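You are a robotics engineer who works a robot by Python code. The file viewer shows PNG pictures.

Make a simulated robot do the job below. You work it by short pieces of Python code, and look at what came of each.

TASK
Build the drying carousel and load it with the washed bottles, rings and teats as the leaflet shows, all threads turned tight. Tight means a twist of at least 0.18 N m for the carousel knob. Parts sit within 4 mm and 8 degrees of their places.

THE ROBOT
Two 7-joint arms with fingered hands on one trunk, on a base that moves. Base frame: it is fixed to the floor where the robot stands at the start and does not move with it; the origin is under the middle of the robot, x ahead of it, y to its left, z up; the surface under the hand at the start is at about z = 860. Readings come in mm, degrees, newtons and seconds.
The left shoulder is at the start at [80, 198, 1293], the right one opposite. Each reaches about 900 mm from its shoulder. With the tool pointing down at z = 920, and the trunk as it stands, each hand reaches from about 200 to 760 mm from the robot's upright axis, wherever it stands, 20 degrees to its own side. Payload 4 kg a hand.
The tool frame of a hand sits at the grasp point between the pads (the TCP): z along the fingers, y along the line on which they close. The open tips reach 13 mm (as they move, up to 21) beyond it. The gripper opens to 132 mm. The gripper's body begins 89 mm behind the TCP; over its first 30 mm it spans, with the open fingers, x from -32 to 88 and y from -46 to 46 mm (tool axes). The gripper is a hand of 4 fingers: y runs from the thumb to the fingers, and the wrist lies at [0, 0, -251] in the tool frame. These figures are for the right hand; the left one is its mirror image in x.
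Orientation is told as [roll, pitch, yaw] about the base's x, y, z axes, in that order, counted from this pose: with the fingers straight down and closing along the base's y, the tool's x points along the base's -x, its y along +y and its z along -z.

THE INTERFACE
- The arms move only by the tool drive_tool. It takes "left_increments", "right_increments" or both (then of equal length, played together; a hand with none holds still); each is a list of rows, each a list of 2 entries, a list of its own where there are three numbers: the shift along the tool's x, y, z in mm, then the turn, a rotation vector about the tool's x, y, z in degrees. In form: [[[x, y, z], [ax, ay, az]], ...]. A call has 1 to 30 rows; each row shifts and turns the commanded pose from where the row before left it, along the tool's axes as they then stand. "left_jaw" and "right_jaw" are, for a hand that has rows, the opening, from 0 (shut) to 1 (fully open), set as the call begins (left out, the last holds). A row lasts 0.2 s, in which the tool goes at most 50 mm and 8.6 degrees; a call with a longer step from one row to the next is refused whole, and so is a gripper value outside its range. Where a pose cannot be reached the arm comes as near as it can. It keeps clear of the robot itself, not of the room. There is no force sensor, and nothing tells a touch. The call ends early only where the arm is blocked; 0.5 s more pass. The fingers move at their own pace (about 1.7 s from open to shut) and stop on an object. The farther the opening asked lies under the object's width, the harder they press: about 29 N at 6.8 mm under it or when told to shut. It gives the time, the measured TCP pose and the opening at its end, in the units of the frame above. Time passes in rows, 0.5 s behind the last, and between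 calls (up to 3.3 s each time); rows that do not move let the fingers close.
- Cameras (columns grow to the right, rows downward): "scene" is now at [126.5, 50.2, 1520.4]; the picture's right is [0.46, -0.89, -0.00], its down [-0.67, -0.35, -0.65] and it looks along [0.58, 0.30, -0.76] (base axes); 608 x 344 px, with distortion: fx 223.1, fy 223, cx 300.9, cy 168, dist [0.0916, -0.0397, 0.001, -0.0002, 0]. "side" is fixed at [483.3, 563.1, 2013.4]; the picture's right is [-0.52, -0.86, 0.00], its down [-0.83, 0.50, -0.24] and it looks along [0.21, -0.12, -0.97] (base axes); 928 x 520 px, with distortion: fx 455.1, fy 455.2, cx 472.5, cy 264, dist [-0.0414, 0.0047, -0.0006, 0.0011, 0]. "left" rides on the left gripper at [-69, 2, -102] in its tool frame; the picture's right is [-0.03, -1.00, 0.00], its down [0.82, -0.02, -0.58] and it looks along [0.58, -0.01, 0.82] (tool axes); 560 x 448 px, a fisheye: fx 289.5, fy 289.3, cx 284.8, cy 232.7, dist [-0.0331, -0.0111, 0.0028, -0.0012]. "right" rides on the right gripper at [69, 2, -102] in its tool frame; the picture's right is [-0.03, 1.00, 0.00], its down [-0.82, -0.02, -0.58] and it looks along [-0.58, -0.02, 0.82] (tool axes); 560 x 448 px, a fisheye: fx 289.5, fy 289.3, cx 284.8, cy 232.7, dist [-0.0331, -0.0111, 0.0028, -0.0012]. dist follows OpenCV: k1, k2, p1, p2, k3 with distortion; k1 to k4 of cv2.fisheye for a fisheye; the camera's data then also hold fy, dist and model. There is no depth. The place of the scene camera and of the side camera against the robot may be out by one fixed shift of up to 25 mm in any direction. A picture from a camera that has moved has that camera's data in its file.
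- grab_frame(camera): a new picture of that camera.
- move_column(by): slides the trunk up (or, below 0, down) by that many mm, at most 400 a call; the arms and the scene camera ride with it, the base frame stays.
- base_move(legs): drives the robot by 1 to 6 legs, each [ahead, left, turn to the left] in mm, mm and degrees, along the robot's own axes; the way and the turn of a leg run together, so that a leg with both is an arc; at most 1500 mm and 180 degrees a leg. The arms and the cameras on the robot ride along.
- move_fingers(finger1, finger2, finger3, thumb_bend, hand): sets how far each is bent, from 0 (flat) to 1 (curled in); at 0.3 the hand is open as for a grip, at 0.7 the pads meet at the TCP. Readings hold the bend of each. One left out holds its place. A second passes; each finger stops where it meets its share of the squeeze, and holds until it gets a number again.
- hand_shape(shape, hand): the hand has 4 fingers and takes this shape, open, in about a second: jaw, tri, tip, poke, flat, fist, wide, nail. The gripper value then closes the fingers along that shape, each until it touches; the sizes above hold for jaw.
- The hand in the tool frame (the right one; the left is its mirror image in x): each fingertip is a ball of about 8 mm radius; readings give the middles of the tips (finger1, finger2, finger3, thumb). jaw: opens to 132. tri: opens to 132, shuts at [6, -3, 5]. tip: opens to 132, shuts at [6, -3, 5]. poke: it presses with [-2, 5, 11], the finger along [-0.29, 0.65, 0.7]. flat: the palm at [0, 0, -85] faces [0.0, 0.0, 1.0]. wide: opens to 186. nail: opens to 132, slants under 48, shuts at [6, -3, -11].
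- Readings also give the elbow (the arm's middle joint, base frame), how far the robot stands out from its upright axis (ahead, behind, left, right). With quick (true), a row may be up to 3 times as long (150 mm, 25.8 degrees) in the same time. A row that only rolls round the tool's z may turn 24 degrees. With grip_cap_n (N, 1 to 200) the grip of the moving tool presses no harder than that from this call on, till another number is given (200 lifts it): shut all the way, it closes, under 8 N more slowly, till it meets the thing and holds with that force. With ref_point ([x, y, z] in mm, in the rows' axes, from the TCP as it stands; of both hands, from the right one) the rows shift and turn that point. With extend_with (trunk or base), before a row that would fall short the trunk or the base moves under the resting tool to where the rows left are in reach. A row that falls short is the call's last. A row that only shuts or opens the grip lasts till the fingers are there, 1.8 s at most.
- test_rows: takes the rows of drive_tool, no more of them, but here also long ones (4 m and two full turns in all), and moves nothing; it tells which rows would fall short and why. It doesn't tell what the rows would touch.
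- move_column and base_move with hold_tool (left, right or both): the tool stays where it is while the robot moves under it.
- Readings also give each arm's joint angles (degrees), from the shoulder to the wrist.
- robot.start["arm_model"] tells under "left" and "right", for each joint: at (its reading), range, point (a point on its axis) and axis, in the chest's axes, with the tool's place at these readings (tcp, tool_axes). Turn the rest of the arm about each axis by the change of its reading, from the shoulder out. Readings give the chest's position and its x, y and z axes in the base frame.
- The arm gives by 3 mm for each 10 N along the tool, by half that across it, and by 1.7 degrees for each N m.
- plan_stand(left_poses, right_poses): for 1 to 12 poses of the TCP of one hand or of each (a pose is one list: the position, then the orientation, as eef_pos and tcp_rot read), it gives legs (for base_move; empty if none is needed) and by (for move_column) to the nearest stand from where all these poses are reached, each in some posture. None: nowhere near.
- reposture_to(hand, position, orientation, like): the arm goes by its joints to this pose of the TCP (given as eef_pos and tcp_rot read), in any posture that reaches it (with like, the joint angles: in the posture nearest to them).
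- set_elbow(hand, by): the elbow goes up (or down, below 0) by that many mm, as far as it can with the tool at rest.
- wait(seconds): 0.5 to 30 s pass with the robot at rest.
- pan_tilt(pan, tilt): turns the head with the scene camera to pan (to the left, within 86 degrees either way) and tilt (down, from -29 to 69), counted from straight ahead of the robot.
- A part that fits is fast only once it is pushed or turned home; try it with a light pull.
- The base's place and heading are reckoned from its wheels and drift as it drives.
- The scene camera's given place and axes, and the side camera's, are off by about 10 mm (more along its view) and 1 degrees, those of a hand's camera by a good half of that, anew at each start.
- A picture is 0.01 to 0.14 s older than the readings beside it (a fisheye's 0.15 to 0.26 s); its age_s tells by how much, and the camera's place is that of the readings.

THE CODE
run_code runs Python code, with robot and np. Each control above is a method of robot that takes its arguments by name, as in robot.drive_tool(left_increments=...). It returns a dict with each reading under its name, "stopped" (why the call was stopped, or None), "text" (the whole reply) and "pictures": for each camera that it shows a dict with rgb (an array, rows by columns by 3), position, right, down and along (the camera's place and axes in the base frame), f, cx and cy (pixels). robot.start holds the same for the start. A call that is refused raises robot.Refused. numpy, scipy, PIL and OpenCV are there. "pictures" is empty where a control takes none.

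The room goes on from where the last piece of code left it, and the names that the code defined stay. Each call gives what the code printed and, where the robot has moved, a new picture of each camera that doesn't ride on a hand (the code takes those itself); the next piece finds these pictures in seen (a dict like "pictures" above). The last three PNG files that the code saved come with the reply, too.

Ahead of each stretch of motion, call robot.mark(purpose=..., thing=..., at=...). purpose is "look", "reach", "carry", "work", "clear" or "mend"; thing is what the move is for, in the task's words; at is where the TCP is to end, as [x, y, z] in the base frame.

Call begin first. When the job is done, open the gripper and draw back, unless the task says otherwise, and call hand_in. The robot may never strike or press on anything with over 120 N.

Request:
begin()

```text
The code runs in /workdir/runs/start0.
time: 0.0
left_eef_pos: [402.7, 436.4, 986.1]
left_tcp_rot: [-0.1, 0.1, 0.0]
left_grip_width: 131.9
left_shape: jaw
left_bend: [0.3, 0.3, 0.3, 0.3]
left_fingertips: [[-18.2, 74.4, 4.8], [18.2, 73.3, 4.9], [18.0, -73.9, 5.0], [-17.5, -74.4, 4.3]]
left_joint angles: [36.6, -20.6, 95.6, 43.2, 105.8, 163.9, 159.2]
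left_elbow: [170.9, 264.3, 1126.4]
right_eef_pos: [635.2, 19.6, 1067.3]
right_tcp_rot: [-0.1, 0.1, 0.0]
right_grip_width: 131.7
right_shape: jaw
right_bend: [0.3, 0.3, 0.3, 0.3]
right_fingertips: [[17.7, 73.1, 4.7], [-18.6, 74.0, 5.2], [-17.9, -74.5, 4.8], [18.2, -74.4, 4.2]]
right_joint angles: [-21.3, 54.0, 28.7, 35.6, 105.4, 164.3, 36.7]
right_elbow: [366.0, -87.9, 1209.5]
trunk travel left (down, up): [-702.0, 138.0]
robot x, y, heading: [-3.5, -3.9, -0.1]
stands out: [697.0, 275.0, 520.0, 284.0]
chest position: [4.2, 1.3, 1291.4]
chest axes: [[1.0, 0.0, -0.0027], [0.0, 1.0, -0.0013], [0.0027, 0.0013, 1.0]]
head pan, tilt: [27.6, 48.9]
at 0 s; pictures: scene, side
```

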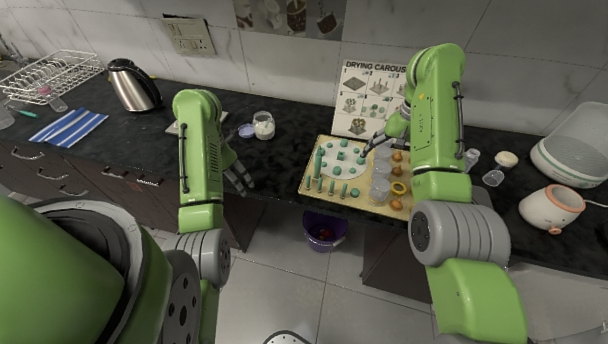

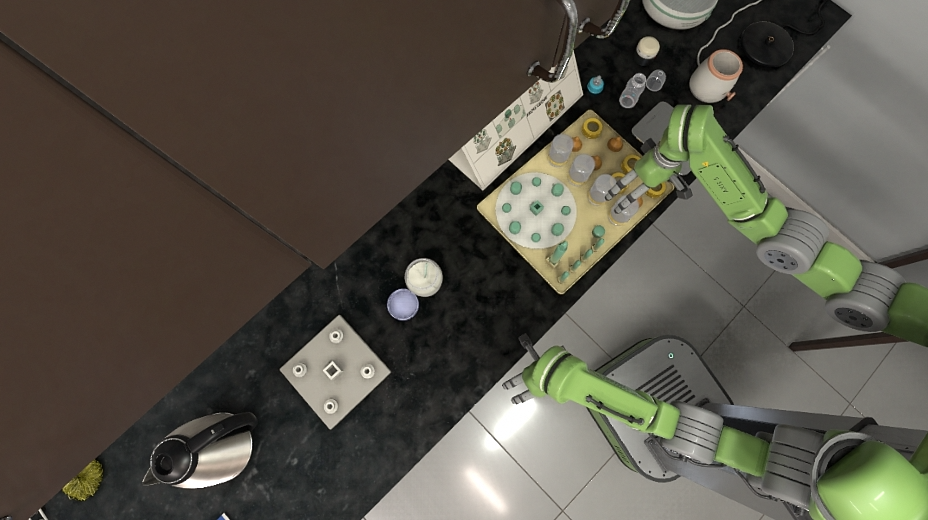

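```python
from PIL import Image
import cv2, json
print(robot.start.keys())
print({k:v for k,v in robot.start.items() if k not in('pictures','text')})
def save(p,name,crop=None,s=1):
    im=p['rgb'] if isinstance(p,dict) else p
    im=Image.fromarray(np.asarray(im).astype(np.uint8))
    if crop: im=im.crop(crop)
    if s!=1: im=im.resize((int(im.width*s),int(im.height*s)),Image.LANCZOS)
    im.save(name)
P={}
for c in ['scene','side','left','right']:
    r=robot.grab_frame(camera=c)
    P[c]=r['pictures'][c]
    print(c,{k:v for k,v in P[c].items() if k!='rgb'})
save(P['right'],'r.png',s=2)
save(P['side'],'side.png',(430,30,730,310),4)
save(P['scene'],'scene.png',(280,40,480,240),5)
```

```text
dict_keys(['stopped', 'text', 'time', 'left_eef_pos', 'left_tcp_rot', 'left_grip_width', 'left_shape', 'left_bend', 'left_fingertips', 'left_joint angles', 'left_elbow', 'right_eef_pos', 'right_tcp_rot', 'right_grip_width', 'right_shape', 'right_bend', 'right_fingertips', 'right_joint angles', 'right_elbow', 'trunk travel left (down, up)', 'robot x, y, heading', 'stands out', 'chest position', 'chest axes', 'head pan, tilt', 'pictures', 'arm_model'])
{'stopped': None, 'time': 0.0, 'left_eef_pos': [402.7, 436.4, 986.1], 'left_tcp_rot': [-0.1, 0.1, 0.0], 'left_grip_width': 131.9, 'left_shape': 'jaw', 'left_bend': [0.3, 0.3, 0.3, 0.3], 'left_fingertips': [[-18.2, 74.4, 4.8], [18.2, 73.3, 4.9], [18.0, -73.9, 5.0], [-17.5, -74.4, 4.3]], 'left_joint angles': [36.6, -20.6, 95.6, 43.2, 105.8, 163.9, 159.2], 'left_elbow': [170.9, 264.3, 1126.4], 'right_eef_pos': [635.2, 19.6, 1067.3], 'right_tcp_rot': [-0.1, 0.1, 0.0], 'right_grip_width': 131.7, 'right_shape': 'jaw', 'right_bend': [0.3, 0.3, 0.3, 0.3], 'right_fingertips': [[17.7, 73.1, 4.7], [-18.6, 74.0, 5.2], [-17.9, -74.5, 4.8], [18.2,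 -74.4, 4.2]], 'right_joint angles': [-21.3, 54.0, 28.7, 35.6, 105.4, 164.3, 36.7], 'right_elbow': [366.0, -87.9, 1209.5], 'trunk travel left (down, up)': [-702.0, 138.0], 'robot x, y, heading': [-3.5, -3.9, -0.1], 'stands out': [697.0, 275.0, 520.0, 284.0], 'chest position': [4.2, 1.3, 1291.4], 'chest axes': [[1.0, 0.0, -0.0027], [0.0, 1.0, -0.0013], [0.0027, 0.0013, 1.0]], 'head pan, tilt': [27.6, 48.9], 'arm_model': {'left': {'at': [36.58, -20.57, 95.55, 43.21, 105.82, 163.92, 159.22], 'range': [[-107.0, 107.0], [-66.0, 124.0], [-26.0, 95.0], [2.0, 147.0], [-164.0, 164.0], [-164.0, 164.0], [-172.0, 172.0]], 'point': [[76.2, 195.8, 100.6], [76.5, 195.9, 0.6], [29.6, 160.9, -156.8], [167.3, 263.2, -165.0], [250.1, 324.6, -150.3], [396.7, 433.4, -51.8], [397.0, 433.5, -121.8]], 'axis': [[-0.0027, -0.0013, 1.0], [0.5959, -0.8031, 0.0006], [0.5959, -0.8031, 0.0006], [0.5959, -0.8031, 0.0006], [-0.7065, -0.5246, -0.4751], [-0.8122, -0.3083, 0.4953], [-0.0052, -0.0021, 1.0]], 'slides': [False, False, False, False, False, False, False], 'tcp': [398.0, 433.9, -303.1], 'tool_axes': [[-1.0, -0.0001, -0.0052], [-0.0001, 1.0, 0.0021], [0.0052, 0.0021, -1.0]]}, 'right': {'at': [-21.28, 53.99, 28.67, 35.58, 105.43, 164.26, 36.73], 'range': [[-107.0, 107.0], [-66.0, 124.0], [-26.0, 95.0], [2.0, 147.0], [-164.0, 164.0], [-164.0, 164.0], [-172.0, 172.0]], 'point': [[76.2, -199.3, 100.1], [76.5, -199.2, 0.1], [203.4, -149.7, -98.2], [362.8, -87.6, -83.4], [458.8, -50.2, -68.7], [628.9, 16.0, 30.0], [629.2, 16.1, -40.0]], 'axis': [[0.0027, 0.0013, -1.0], [0.363, -0.9318, -0.0002], [0.363, -0.9318, -0.0002], [0.363, -0.9318, -0.0002], [0.8196, 0.3192, 0.4758], [0.6963, 0.5186, -0.4962], [0.0045, 0.0017, -1.0]], 'slides': [False, False, False, False, False, False, False], 'tcp': [630.0, 16.4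, -221.3], 'tool_axes': [[-1.0, 0.0001, -0.0045], [0.0001, 1.0, 0.0017], [0.0045, 0.0017, -1.0]]}}}
scene {'position': array([ 126.5,   50.2, 1520.4]), 'right': array([ 4.632e-01, -8.863e-01, -1.000e-04]), 'down': array([-0.6698, -0.3499, -0.6549]), 'along': array([ 0.5804,  0.3034, -0.7557]), 'f': 223.1, 'cx': 300.9, 'cy': 168.0, 'fy': 223.0, 'dist': array([ 0.0916, -0.0397,  0.001 , -0.0002,  0.    ]), 'model': 'radial', 'age_s': 0.031}
side {'position': array([ 483.3,  563.1, 2013.4]), 'right': array([-0.5178, -0.8555,  0.    ]), 'down': array([-0.8306,  0.5027, -0.2397]), 'along': array([ 0.2051, -0.1241, -0.9708]), 'f': 455.1, 'cx': 472.5, 'cy': 264.0, 'fy': 455.2, 'dist': array([-0.0414,  0.0047, -0.0006,  0.0011,  0.    ]), 'model': 'radial', 'age_s': 0.091}
left {'position': array([ 472.6,  437.8, 1088.7]), 'right': array([ 2.570e-02, -9.997e-01, -2.000e-04]), 'down': array([-0.8157, -0.0211,  0.5781]), 'along': array([-0.5779, -0.0147, -0.816 ]), 'f': 289.5, 'cx': 284.8, 'cy': 232.7, 'fy': 289.3, 'dist': array([-0.0331, -0.0111,  0.0028, -0.0012]), 'model': 'fisheye', 'age_s': 0.214}
right {'position': array([ 566.5,   21.7, 1169.9]), 'right': array([ 0.0258,  0.9997, -0.0018]), 'down': array([ 0.8164, -0.0201,  0.5772]), 'along': array([ 0.5769, -0.0163, -0.8166]), 'f': 289.5, 'cx': 284.8, 'cy': 232.7, 'fy': 289.3, 'dist': array([-0.0331, -0.0111,  0.0028, -0.0012]), 'model': 'fisheye', 'age_s': 0.222}
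at 0 s; pictures: r.png, side.png, scene.png
```

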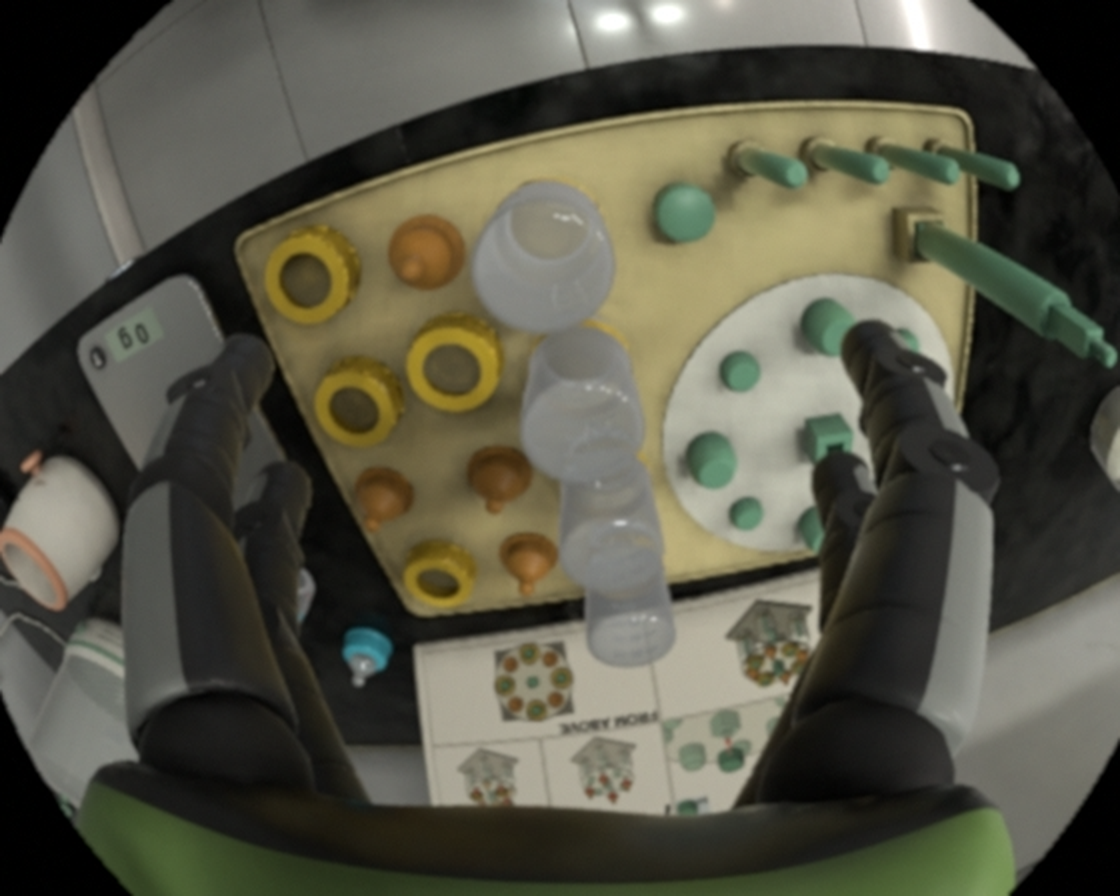

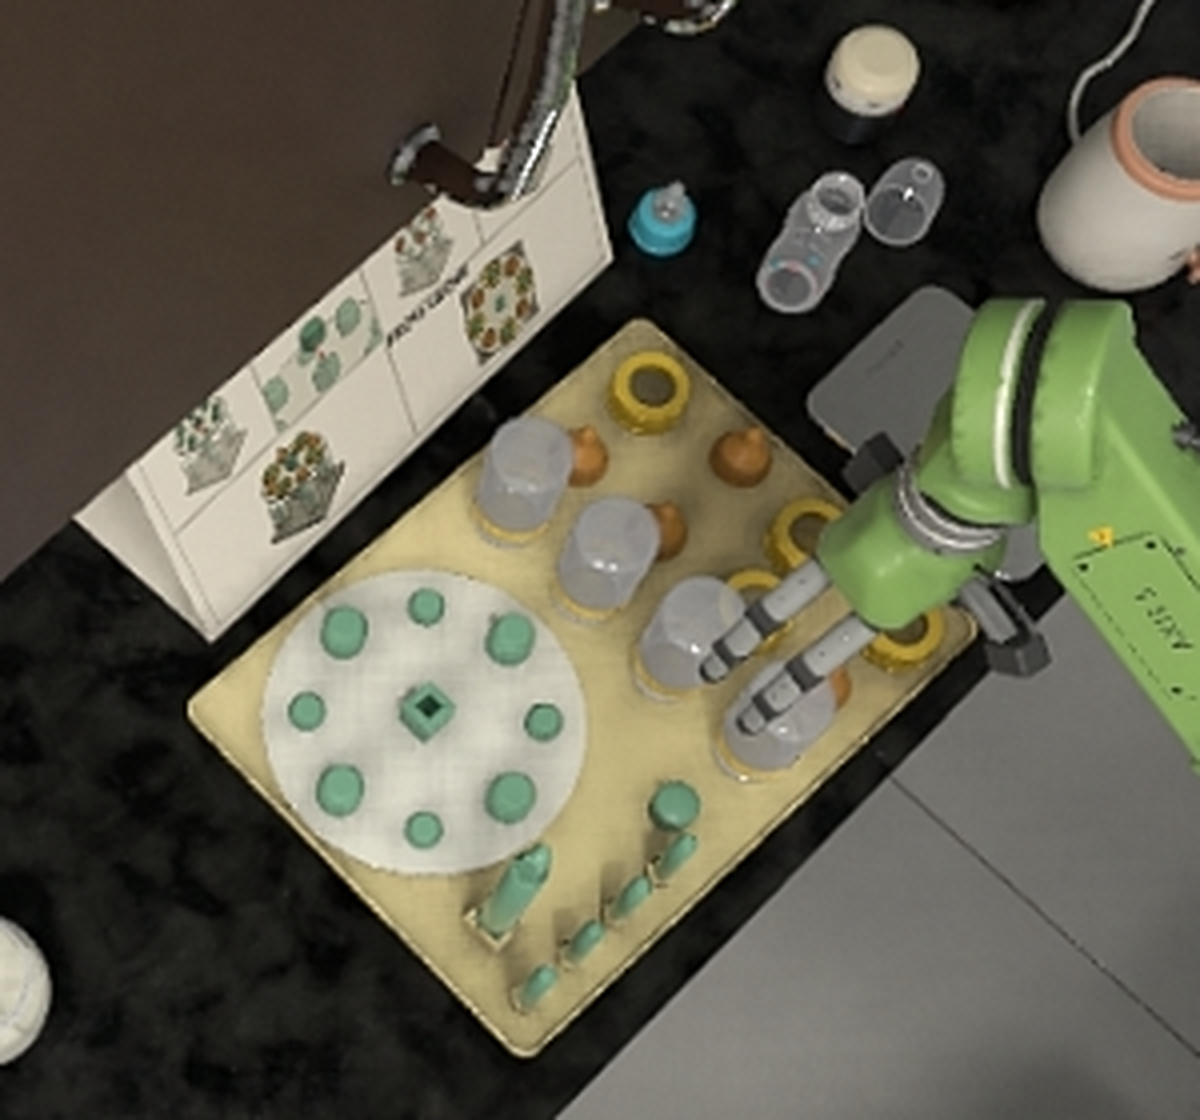

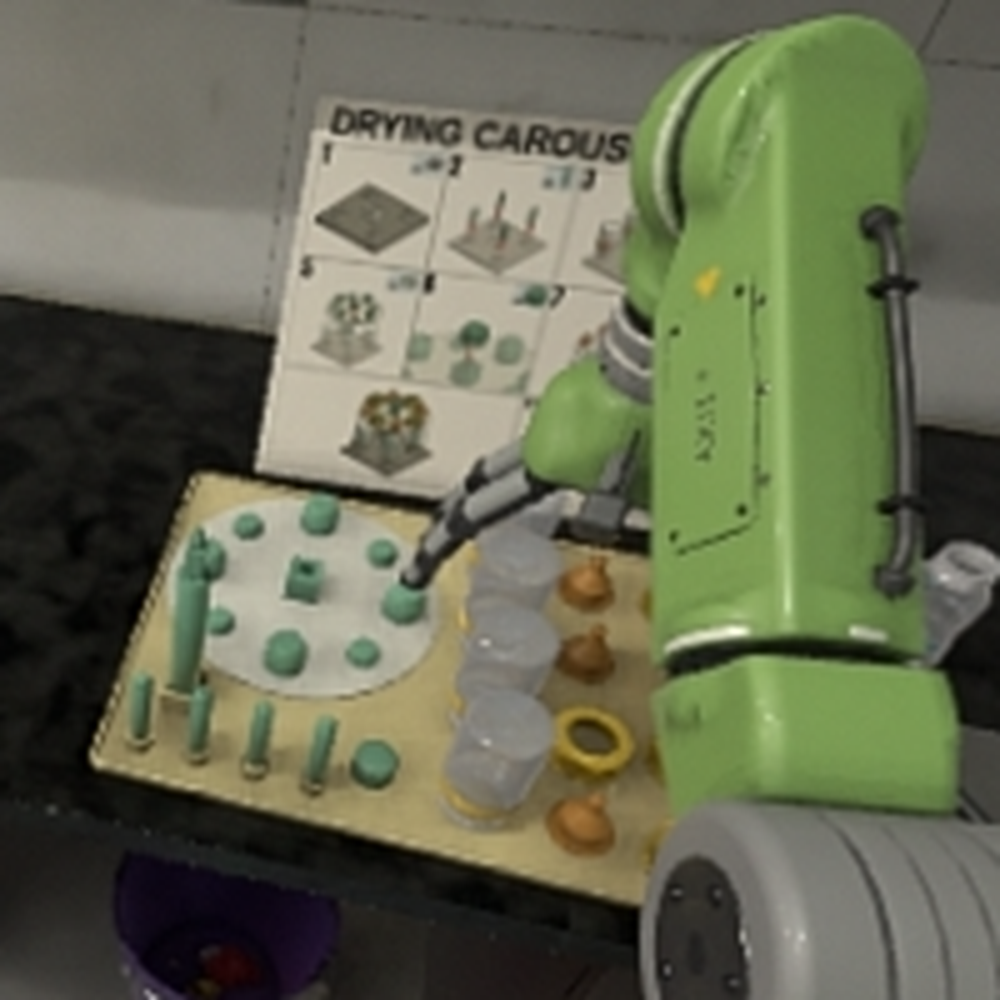

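```python
from scipy.spatial.transform import Rotation as Rot
def camR(p): 
    R=np.array([p['right'],p['down'],p['along']]).T
    u,s,vt=np.linalg.svd(R); return u@vt
def Kof(p): return np.array([[p['f'],0,p['cx']],[0,p['fy'],p['cy']],[0,0,1.]])
def rays(p,uv):
    uv=np.asarray(uv,float).reshape(-1,1,2)
    if p['model']=='fisheye':
        k=p['dist']; x=(uv[:,0,0]-p['cx'])/p['f']; y=(uv[:,0,1]-p['cy'])/p['fy']
        td=np.hypot(x,y); t=td.copy()
        for _ in range(20):
            f=t*(1+k[0]*t**2+k[1]*t**4+k[2]*t**6+k[3]*t**8)-td
            df=1+3*k[0]*t**2+5*k[1]*t**4+7*k[2]*t**6+9*k[3]*t**8
            t=t-f/df
        s=np.sin(t)/np.maximum(td,1e-9)
        d=np.c_[x*s,y*s,np.cos(t)]
    else:
        n=cv2.undistortPointsIter(uv,Kof(p),np.array(p['dist']),None,None,(3,50,1e-9)).reshape(-1,2)
        d=np.c_[n,np.ones(len(n))]; d/=np.linalg.norm(d,axis=1)[:,None]
    return d@camR(p).T
def proj(p,X):
    X=np.asarray(X,float).reshape(-1,3); c=(X-p['position'])@camR(p)
    if p['model']=='fisheye':
        k=p['dist']; r=np.hypot(c[:,0],c[:,1]); t=np.arctan2(r,c[:,2])
        td=t*(1+k[0]*t**2+k[1]*t**4+k[2]*t**6+k[3]*t**8); s=td/np.maximum(r,1e-9)
        return np.c_[p['f']*c[:,0]*s+p['cx'],p['fy']*c[:,1]*s+p['cy']]
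    return cv2.projectPoints(c.reshape(-1,1,3),np.zeros(3),np.zeros(3),Kof(p),np.array(p['dist']))[0].reshape(-1,2)
def onz(p,uv,z):
    d=rays(p,uv); t=(z-p['position'][2])/d[:,2]
    return p['position']+d*t[:,None]
def tri(obs):
    A=np.zeros((3,3));b=np.zeros(3)
    for p,uv in obs:
        d=rays(p,uv)[0]; M=np.eye(3)-np.outer(d,d); A+=M; b+=M@p['position']
    X=np.linalg.solve(A,b)
    return X,[np.round(proj(p,X)[0]-uv,1) for p,uv in obs]
def ortho(p,x0,x1,y0,y1,z,s=2):
    # top view: up = +x, left = +y
    xs=np.arange(x1,x0,-1/s); ys=np.arange(y1,y0,-1/s)
    Y,X=np.meshgrid(ys,xs); uv=proj(p,np.c_[X.ravel(),Y.ravel(),np.full(X.size,z)]).astype(np.float32).reshape(X.shape+(2,))
    return cv2.remap(np.asarray(p['rgb']).astype(np.uint8),uv[...,0],uv[...,1],cv2.INTER_CUBIC)
np.set_printoptions(precision=1,suppress=True,linewidth=150)
S=P['side']
for n,uv in dict(plate=[(333,370),(338,315),(391,374),(331,430),(280,369)],tray=[(477,207),(590,110),(674,188),(561,294)],disc=[(536,209)],edge=[(365,518),(569,310),(740,121)],leaf=[(482,190),(583,95)],kettle=[(215,455)],jar=[(424,277),(403,304)]).items():
    print(n,onz(S,uv,862))
save(ortho(S,350,1000,-350,900,862,1),'o.png')
save(P['left'],'l.png',s=2)
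save(P['side'],'side.png',(260,300,420,450),6)
```

```text
plate [[674.  852.4 862. ]
 [789.5 778.5 862. ]
 [591.4 733.1 862. ]
 [550.4 922.2 862. ]
 [744.4 965.9 862. ]]
tray [[ 855.4  323.8  862. ]
 [ 940.8 -106.8  862. ]
 [ 624.1 -167.3  862. ]
 [ 541.   262.6  862. ]]
disc [[768.4 191.  862. ]]
edge [[ 335.9  944.8  862. ]
 [ 496.   268.2  862. ]
 [ 690.5 -460.7  862. ]]
leaf [[ 890.3  286.6  862. ]
 [ 991.6 -117.7  862. ]]
kettle [[ 642.4 1192.8  862. ]]
jar [[761.9 541.3 862. ]
 [728.4 622.4 862. ]]
at 0 s; pictures: o.png, l.png, side.png
```

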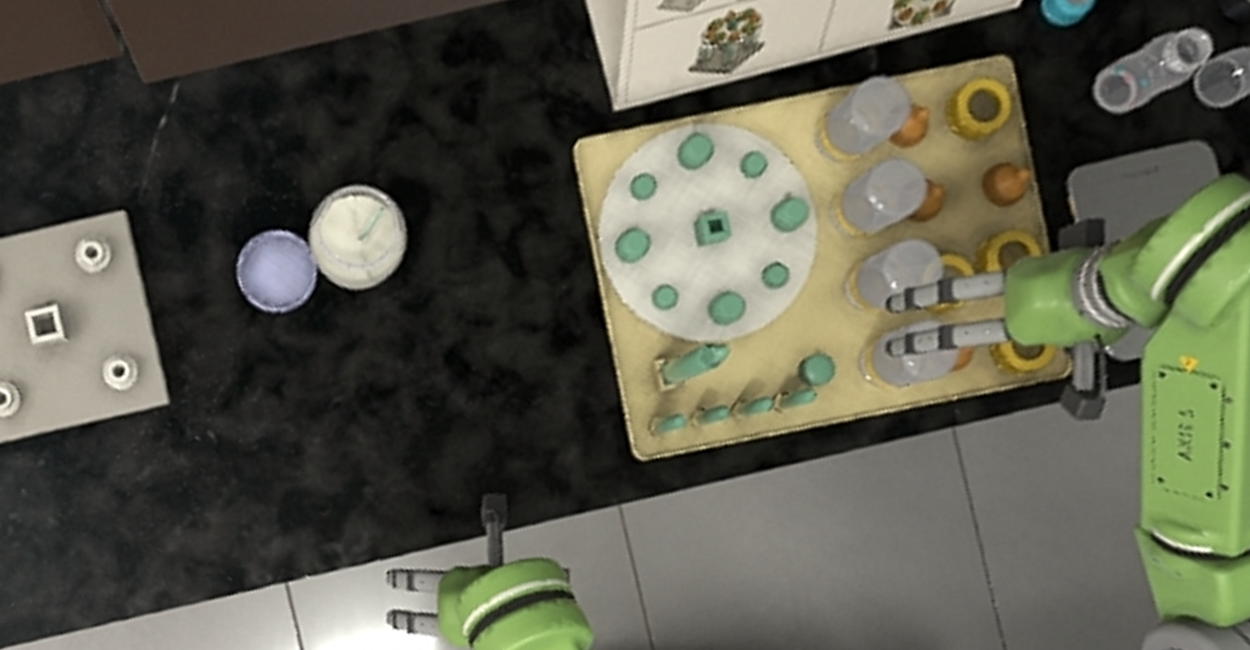

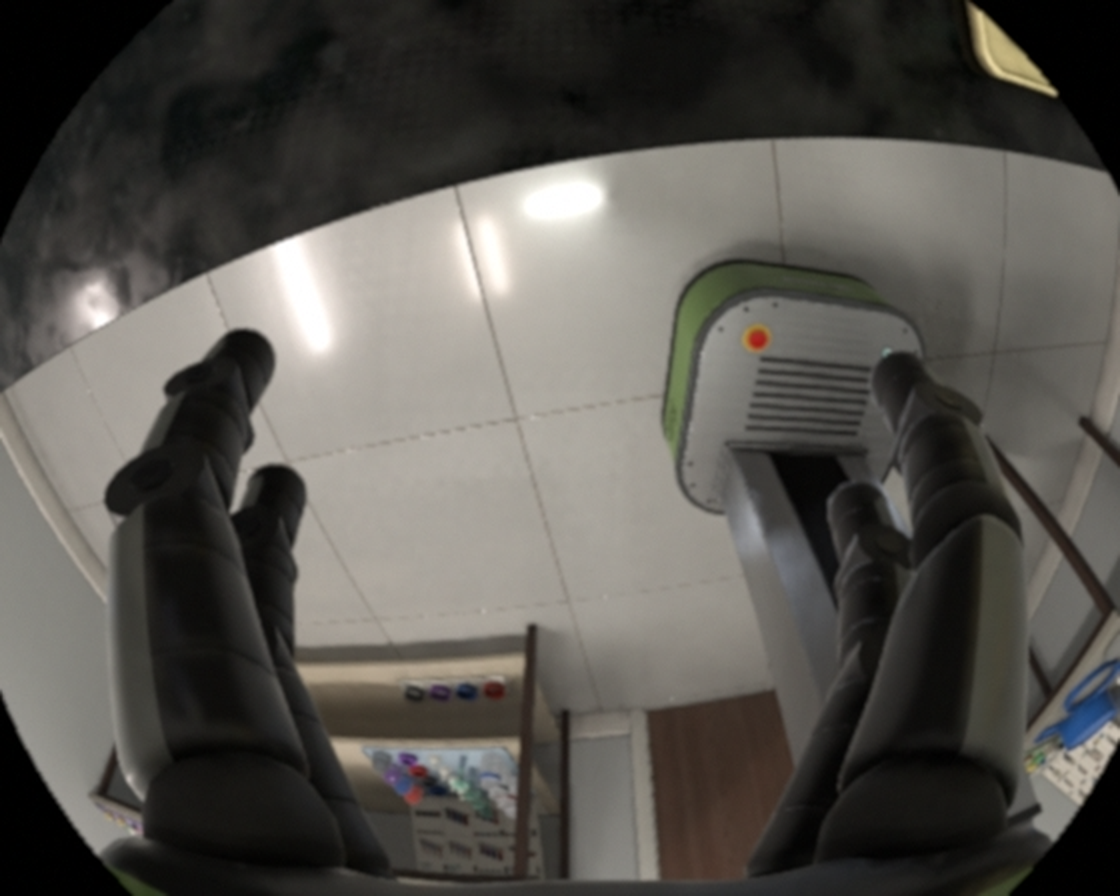

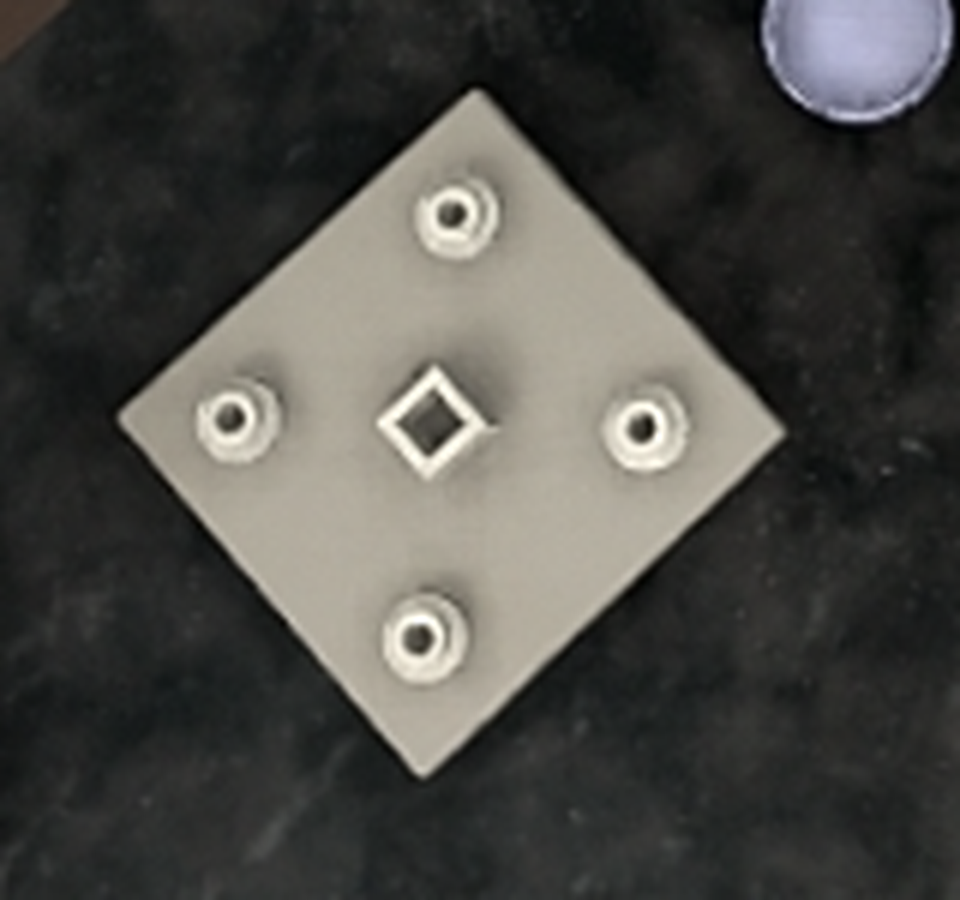

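```python
C=P['scene'];Rr=P['right']
def sz(u,v): return np.array([430+(u+.5)/4-.5,30+(v+.5)/4-.5])
def cz(u,v): return np.array([280+(u+.5)/5-.5,40+(v+.5)/5-.5])
def rz(u,v): return np.array([(u+.5)/2-.5,(v+.5)/2-.5])
pts={'leafBL':[(S,sz(212,640)),(C,cz(257,470))],
'leafBR':[(S,sz(612,260)),(Rr,rz(416,646))],
'discC':[(S,sz(430,705)),(C,cz(309,567)),(Rr,rz(835,447))],
'coltop':[(S,sz(545,850)),(C,cz(197,530)),(Rr,rz(1110,357))],
'peg1top':[(S,sz(548,975)),(C,cz(143,678)),(Rr,rz(1008,176))],
'peg2top':[(S,sz(594,930)),(C,cz(203,690)),(Rr,rz(945,170))],
'peg3top':[(S,sz(641,887)),(C,cz(264,705)),(Rr,rz(876,170))],
'peg4top':[(S,sz(688,843)),(C,cz(327,721)),(Rr,rz(793,174))],
'peg1b':[(S,sz(524,1000)),(C,cz(138,738)),(Rr,rz(940,152))],
'peg4b':[(S,sz(660,872)),(C,cz(314,783)),(Rr,rz(748,160))],
'knob':[(S,sz(676,803)),(C,cz(375,760)),(Rr,rz(686,213))],
'trayFL':[(S,sz(525,1055)),(C,cz(92,765)),(Rr,rz(968,110))],
'leafL2':[(S,sz(172,533)),(C,cz(280,368))],
'leafM2':[(S,sz(382,368)),(C,cz(527,397)),(Rr,rz(661,722))],
}
for n,o in pts.items(): print(n,*tri(o))
```

```text
leafBL [888.3 288.1 856.3] [array([-0.7,  2. ]), array([ 1.2, -0.5])]
leafBR [1003.2 -134.   842.8] [array([ 1.2, -1.2]), array([ 2.1, -1. ])]
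discC [766.6 193.7 877.7] [array([-0.8,  2. ]), array([1.6, 0.6]), array([2. , 2.8])]
coltop [ 620.6  236.  1028. ] [array([-0.8,  3.1]), array([ 2. , -0.5]), array([0.3, 1.8])]
peg1top [566.9 244.6 928.7] [array([-0.2,  3.1]), array([ 2., -0.]), array([1.7, 3.3])]
peg2top [575.8 203.4 926.8] [array([-0.,  3.]), array([2.1, 0.5]), array([3.4, 5.3])]
peg3top [583.7 162.5 926.3] [array([-0. ,  2.8]), array([2.1, 0.4]), array([3.5, 5.1])]
peg4top [591.9 120.7 925.2] [array([-0.1,  2.9]), array([2.2, 0.3]), array([3.8, 5. ])]
peg1b [565.9 246.  859. ] [array([0.1, 3.2]), array([1.9, 0.1]), array([2. , 3.7])]
peg4b [592.1 119.6 854.9] [array([-0.1,  2.9]), array([ 2. , -0.1]), array([2.2, 3.3])]
knob [625.1  85.9 861.6] [array([-0.1,  2.9]), array([2.4, 0.3]), array([3.8, 4.1])]
trayFL [532.4 265.8 858.7] [array([0.7, 4.3]), array([ 2.1, -0.6]), array([0.9, 4. ])]
leafL2 [935.2 292.7 936.1] [array([-1.1,  3. ]), array([ 1.7, -0.8])]
leafM2 [978.4  94.6 936.2] [array([ 1.8, -3.8]), array([0.6, 0.5]), array([ 6.7, -3.8])]
at 0 s; pictures: none, as the robot has not moved
```

```python
from scipy.spatial.transform import Slerp
R0=np.diag([-1.,1,-1])
def RPY(r,p,y): return Rot.from_euler('xyz',[r,p,y],degrees=True).as_matrix()@R0
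def toRPY(R): return Rot.from_matrix(R@R0).as_euler('xyz',degrees=True)
st=dict(robot.start)
def upd(r,show=True):
    global st
    st.update({k:v for k,v in r.items() if k!='pictures'})
    if r.get('stopped'): print('STOPPED:',r['stopped'])
    return r
def pose(h): return np.array(st[h+'_eef_pos'],float),RPY(*st[h+'_tcp_rot'])
def show(h=None):
    for k in ([h] if h else ['left','right']):
        print(k,st[k+'_eef_pos'],st[k+'_tcp_rot'],'w',st[k+'_grip_width'],'q',st[k+'_joint angles'],'el',st[k+'_elbow'])
    print('t',st['time'],'base',st['robot x, y, heading'],'chest',st['chest position'])
def rows_from(poses,p0,Ra):
    rows=[]
    for p,R in poses:
        rows.append([[float(v) for v in Ra.T@(p-p0)],[float(v) for v in Rot.from_matrix(Ra.T@R).as_rotvec(degrees=True)]])
        p0,Ra=p,R
    return rows
def path(p0,Ra,wps,v=40,w=7.5,blend=0,n=None):
    # wps: list of (p,R); polyline with optional rounded corners, eased ends
    ps=[np.array(p0,float)]+[np.array(p,float) for p,R in wps]; Rs=[Ra]+[R for p,R in wps]
    seg=[max(np.linalg.norm(ps[i+1]-ps[i])/v,np.degrees(Rot.from_matrix(Rs[i].T@Rs[i+1]).magnitude())/w,1e-3) for i in range(len(wps))]
    T=np.r_[0,np.cumsum(seg)]
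    sl=Slerp(T,Rot.from_matrix(np.array(Rs)))
    N=n or max(1,int(np.ceil(T[-1]+(1 if T[-1]>1.5 else 0))))
    wts=np.ones(N)
    if N>=3: wts[0]=.55;wts[-1]=.45
    ts=np.cumsum(wts)/wts.sum()*T[-1]
    out=[]
    ps=np.array(ps)
    for t in ts:
        t=min(t,T[-1]); b=min(blend,t,T[-1]-t)
        tt=np.linspace(t-b,t+b,9)
        p=np.array([np.interp(tt,T,ps[:,k]).mean() for k in range(3)])
        out.append((p,sl([t]).as_matrix()[0]))
    return out
def campose(h,p,R):
    sx=1 if h=='right' else -1
    b=P[h]; p_,R_=pose0[h]
    q=dict(b); q['position']=p+R@(R_.T@(b['position']-p_))
    for k in('right','down','along'): q[k]=R@(R_.T@b[k])
    return q
pose0={h:pose(h) for h in('left','right')}
TH=13.5
def uv2(u,v,z): 
    a=np.radians(TH); return np.array([u*np.cos(a)-v*np.sin(a),u*np.sin(a)+v*np.cos(a),z])
def xy2(p):
    a=np.radians(TH); return np.array([p[0]*np.cos(a)+p[1]*np.sin(a),-p[0]*np.sin(a)+p[1]*np.cos(a),p[2]])
print(xy2([888,288,860]),xy2([995,-122,860]),xy2([935,292,936]))
d=rays(C,cz(322,97))[0]
# leaflet plane
nrm=uv2(-np.cos(np.radians(30)),0,np.sin(np.radians(30))); o=np.array([888,288,858.])
X=C['position']+d*((o-C['position'])@nrm)/(d@nrm); print('TL',X,xy2(X))
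corn=[uv2(931,72,860),uv2(931,-350,860),uv2(1090,72,1135),uv2(1090,-350,1135)]
for tcp,pit in [(uv2(790,-140,1110),-45),(uv2(780,-140,1120),-50),(uv2(800,-140,1090),-40)]:
    R=RPY(0,pit,TH); q=campose('right',tcp,R); print(tcp,R[:,2],q['position'],proj(q,corn).ravel())
    rows=rows_from(path(*pose('right'),[(tcp,R)]),*pose('right'))
    print(robot.test_rows(right_increments=rows)['text'])
```

```text
[930.7  72.7 860. ] [ 939.  -350.9  860. ] [977.3  65.7 936. ]
TL [1031.7  327.7 1116. ] [1079.7   77.9 1116. ]
[ 800.9   48.3 1110. ] [ 0.7  0.2 -0.7] [ 682.6   21.9 1133.8] [437.2  65.4 131.6  72.8 423.3 275.5 155.6 280.9]
every row is in reach
right fingertips at the last pose, as now bent (base frame): [[773.0, 116.0, 1096.0], [798.0, 122.0, 1121.0], [833.0, -22.0, 1121.0], [808.0, -28.0, 1095.0]]
[ 791.1   46.  1120. ] [ 0.7  0.2 -0.6] [ 671.3   19.2 1133.1] [435.8  49.1 132.1  56.6 419.5 252.8 158.5 258.2]
every row is in reach
right fingertips at the last pose, as now bent (base frame): [[765.0, 114.0, 1105.0], [787.0, 120.0, 1132.0], [822.0, -24.0, 1132.0], [800.0, -30.0, 1104.0]]
[ 810.6   50.6 1090. ] [ 0.6  0.2 -0.8] [ 694.8   24.8 1124.2] [441.3  86.4 128.7  93.9 428.1 304.4 151.8 309.8]
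every row is in reach
right fingertips at the last pose, as now bent (base frame): [[782.0, 118.0, 1076.0], [809.0, 125.0, 1099.0], [843.0, -19.0, 1099.0], [816.0, -26.0, 1076.0]]
at 0 s; pictures: scene, side
```

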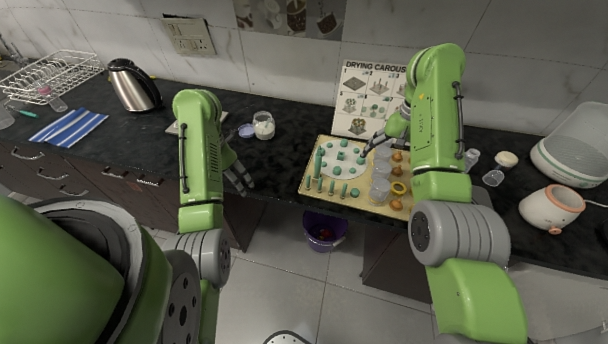

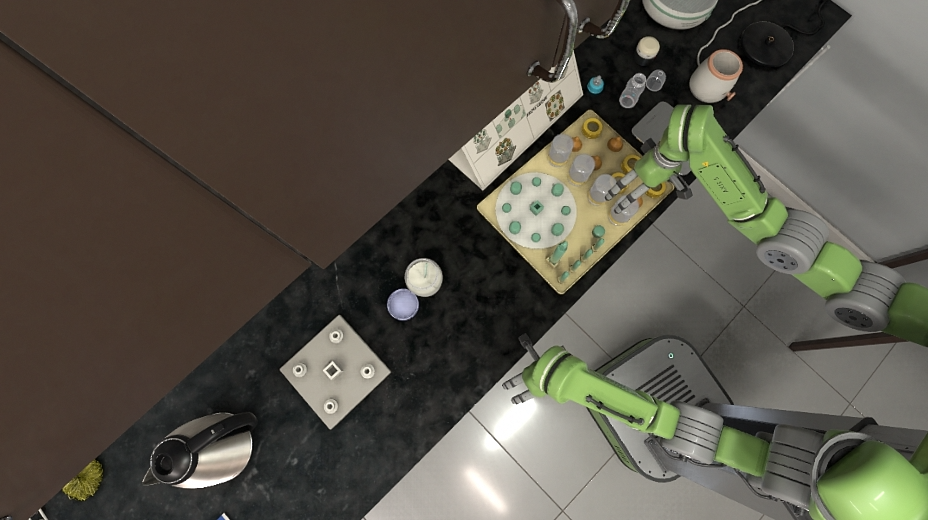

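```python
def drive(h,poses,jaw=None,start=None,**kw):
    p0,Ra=start or pose(h)
    rows=rows_from(poses,p0,Ra); r=None
    for i in range(0,len(rows),30):
        a={h+'_increments':rows[i:i+30]}
        if jaw is not None: a[h+'_jaw']=float(jaw)
        r=upd(robot.drive_tool(**a,**kw))
        if r.get('stopped'): break
    return r
def grab(c):
    return robot.grab_frame(camera=c)['pictures'][c]
tcp=uv2(810,-138,1105);R=RPY(0,-44,TH)
robot.mark(purpose='look',thing='leaflet',at=tcp.tolist())
r=drive('right',path(*pose('right'),[(tcp,R)]))
print(r['text'])
L1=grab('right')
save(np.rot90(L1['rgb'],2),'leaf.png',(100,130,460,410),4)
```

```text
time: 2.8
left_eef_pos: [402.8, 436.2, 986.1]
left_tcp_rot: [-0.2, 0.2, 0.0]
left_grip_width: 131.9
left_shape: jaw
left_bend: [0.3, 0.3, 0.3, 0.3]
left_fingertips: [[-18.2, 74.4, 4.8], [18.2, 73.3, 4.9], [18.0, -73.9, 5.0], [-17.5, -74.4, 4.3]]
left_joint angles: [36.6, -20.5, 96.3, 42.4, 105.5, 164.2, 158.9]
left_elbow: [170.6, 263.4, 1125.9]
right_eef_pos: [819.7, 51.2, 1105.7]
right_tcp_rot: [0.4, -44.1, 13.1]
right_grip_width: 131.7
right_shape: jaw
right_bend: [0.3, 0.3, 0.3, 0.3]
right_fingertips: [[17.7, 73.1, 4.7], [-18.6, 74.0, 5.2], [-17.9, -74.5, 4.8], [18.2, -74.4, 4.2]]
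right_joint angles: [-20.0, 62.9, 1.9, 53.7, 149.5, 88.6, 70.1]
right_elbow: [377.0, -87.7, 1175.2]
right joints allow a turn about the tool's z of: [100.0, -240.0]
trunk travel left (down, up): [-702.0, 138.0]
robot x, y, heading: [-3.5, -3.9, -0.1]
stands out: [865.0, 275.0, 519.0, 283.0]
chest position: [4.0, 1.2, 1291.0]
chest axes: [[1.0, 0.0, -0.0029], [0.0, 1.0, -0.0012], [0.0029, 0.0012, 1.0]]
head pan, tilt: [27.6, 48.9]
at 3 s; pictures: scene, side, leaf.png
```

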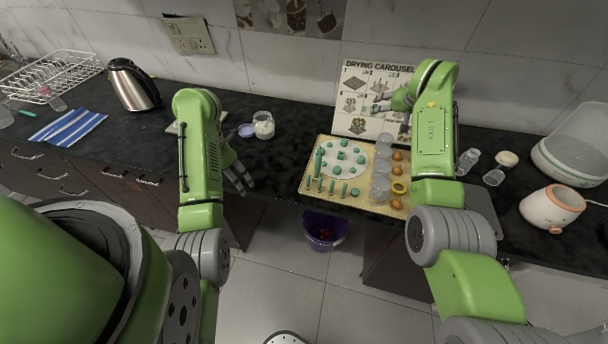

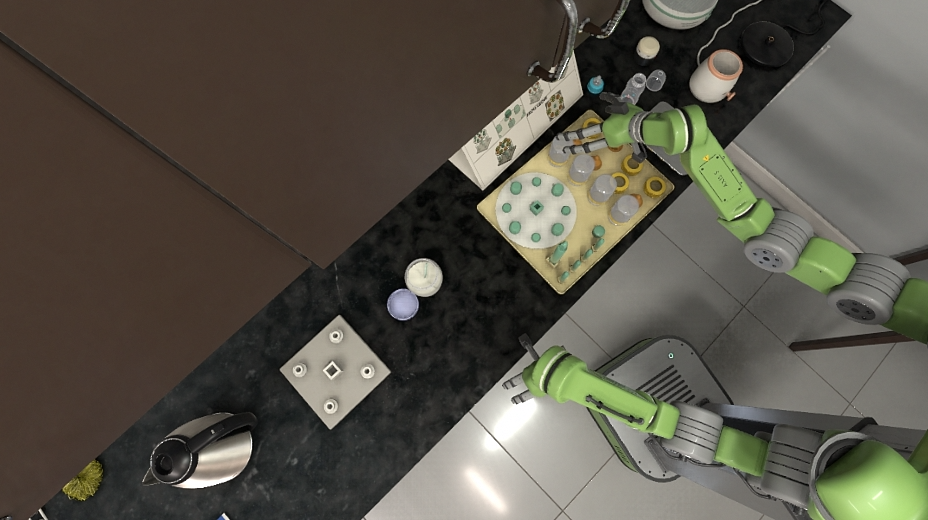

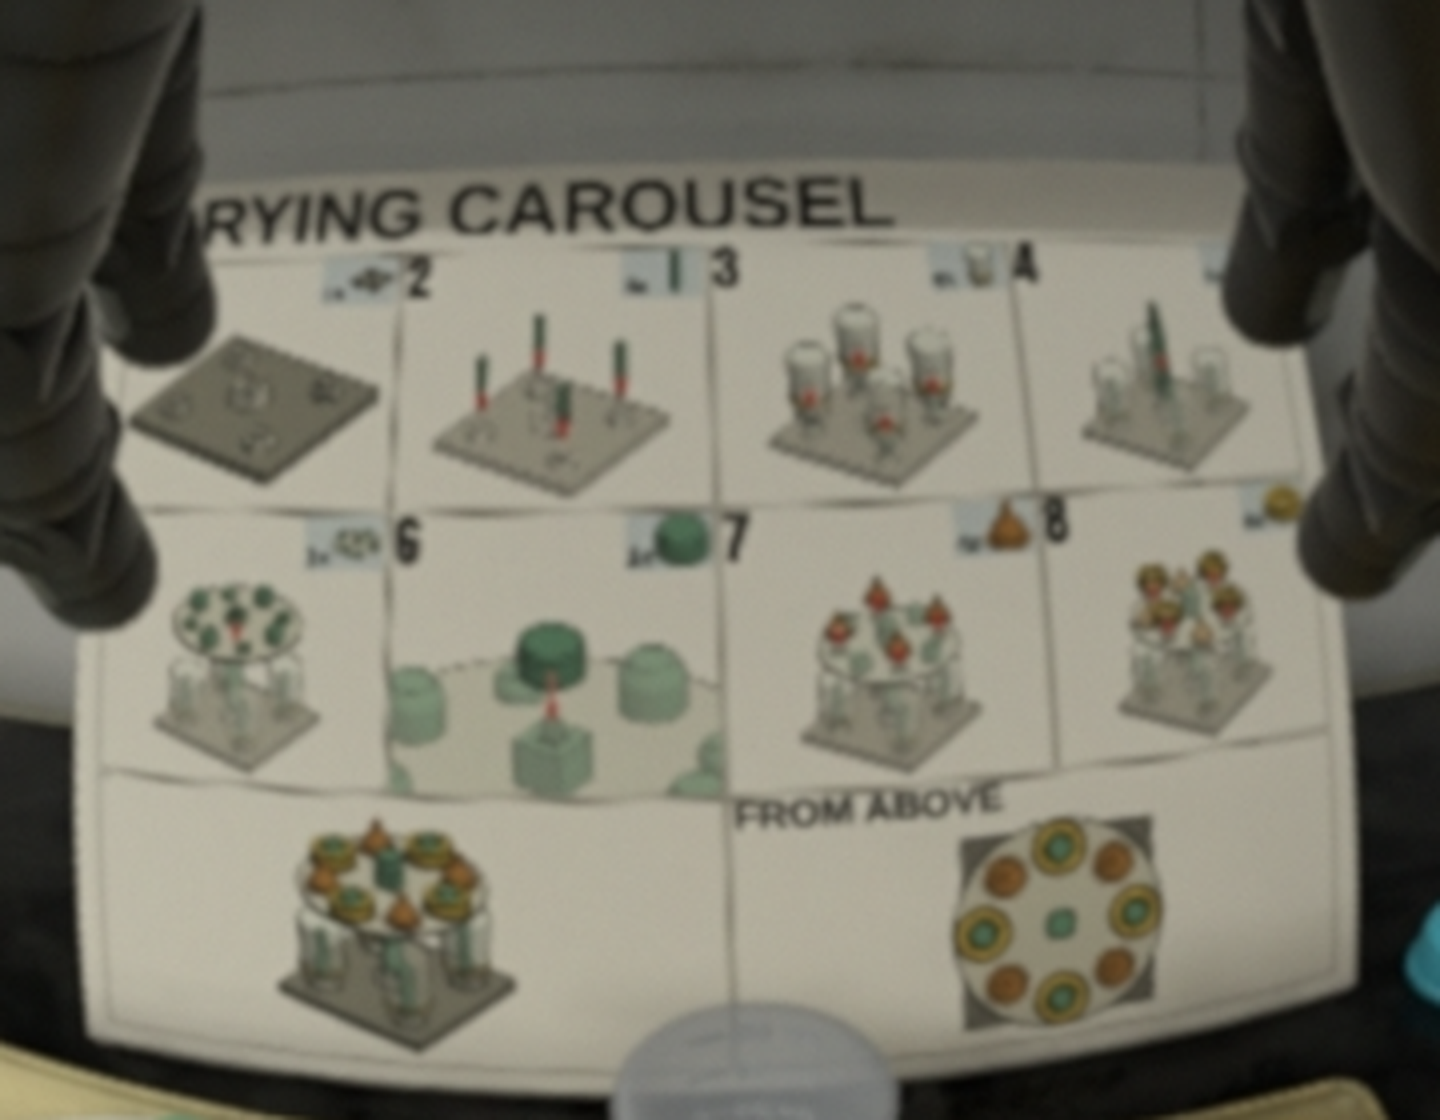

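```python
ims=[grab('right')['rgb'].astype(float) for _ in range(6)]
avg=np.mean(ims,0)
def sharp(a,s=1.2,k=1.5):
    a=a.astype(np.float32); return np.clip(a+k*(a-cv2.GaussianBlur(a,(0,0),s)),0,255)
A=np.rot90(sharp(avg),2)*1.25
A=np.clip(A,0,255)
save(A,'a.png',(270,185,440,325),8)
save(A,'b.png',(120,250,410,400),5)
save(np.rot90(sharp(avg,1.2,1),2),'c.png',s=2.2)
```

```text
at 3 s; pictures: a.png, b.png, c.png
```

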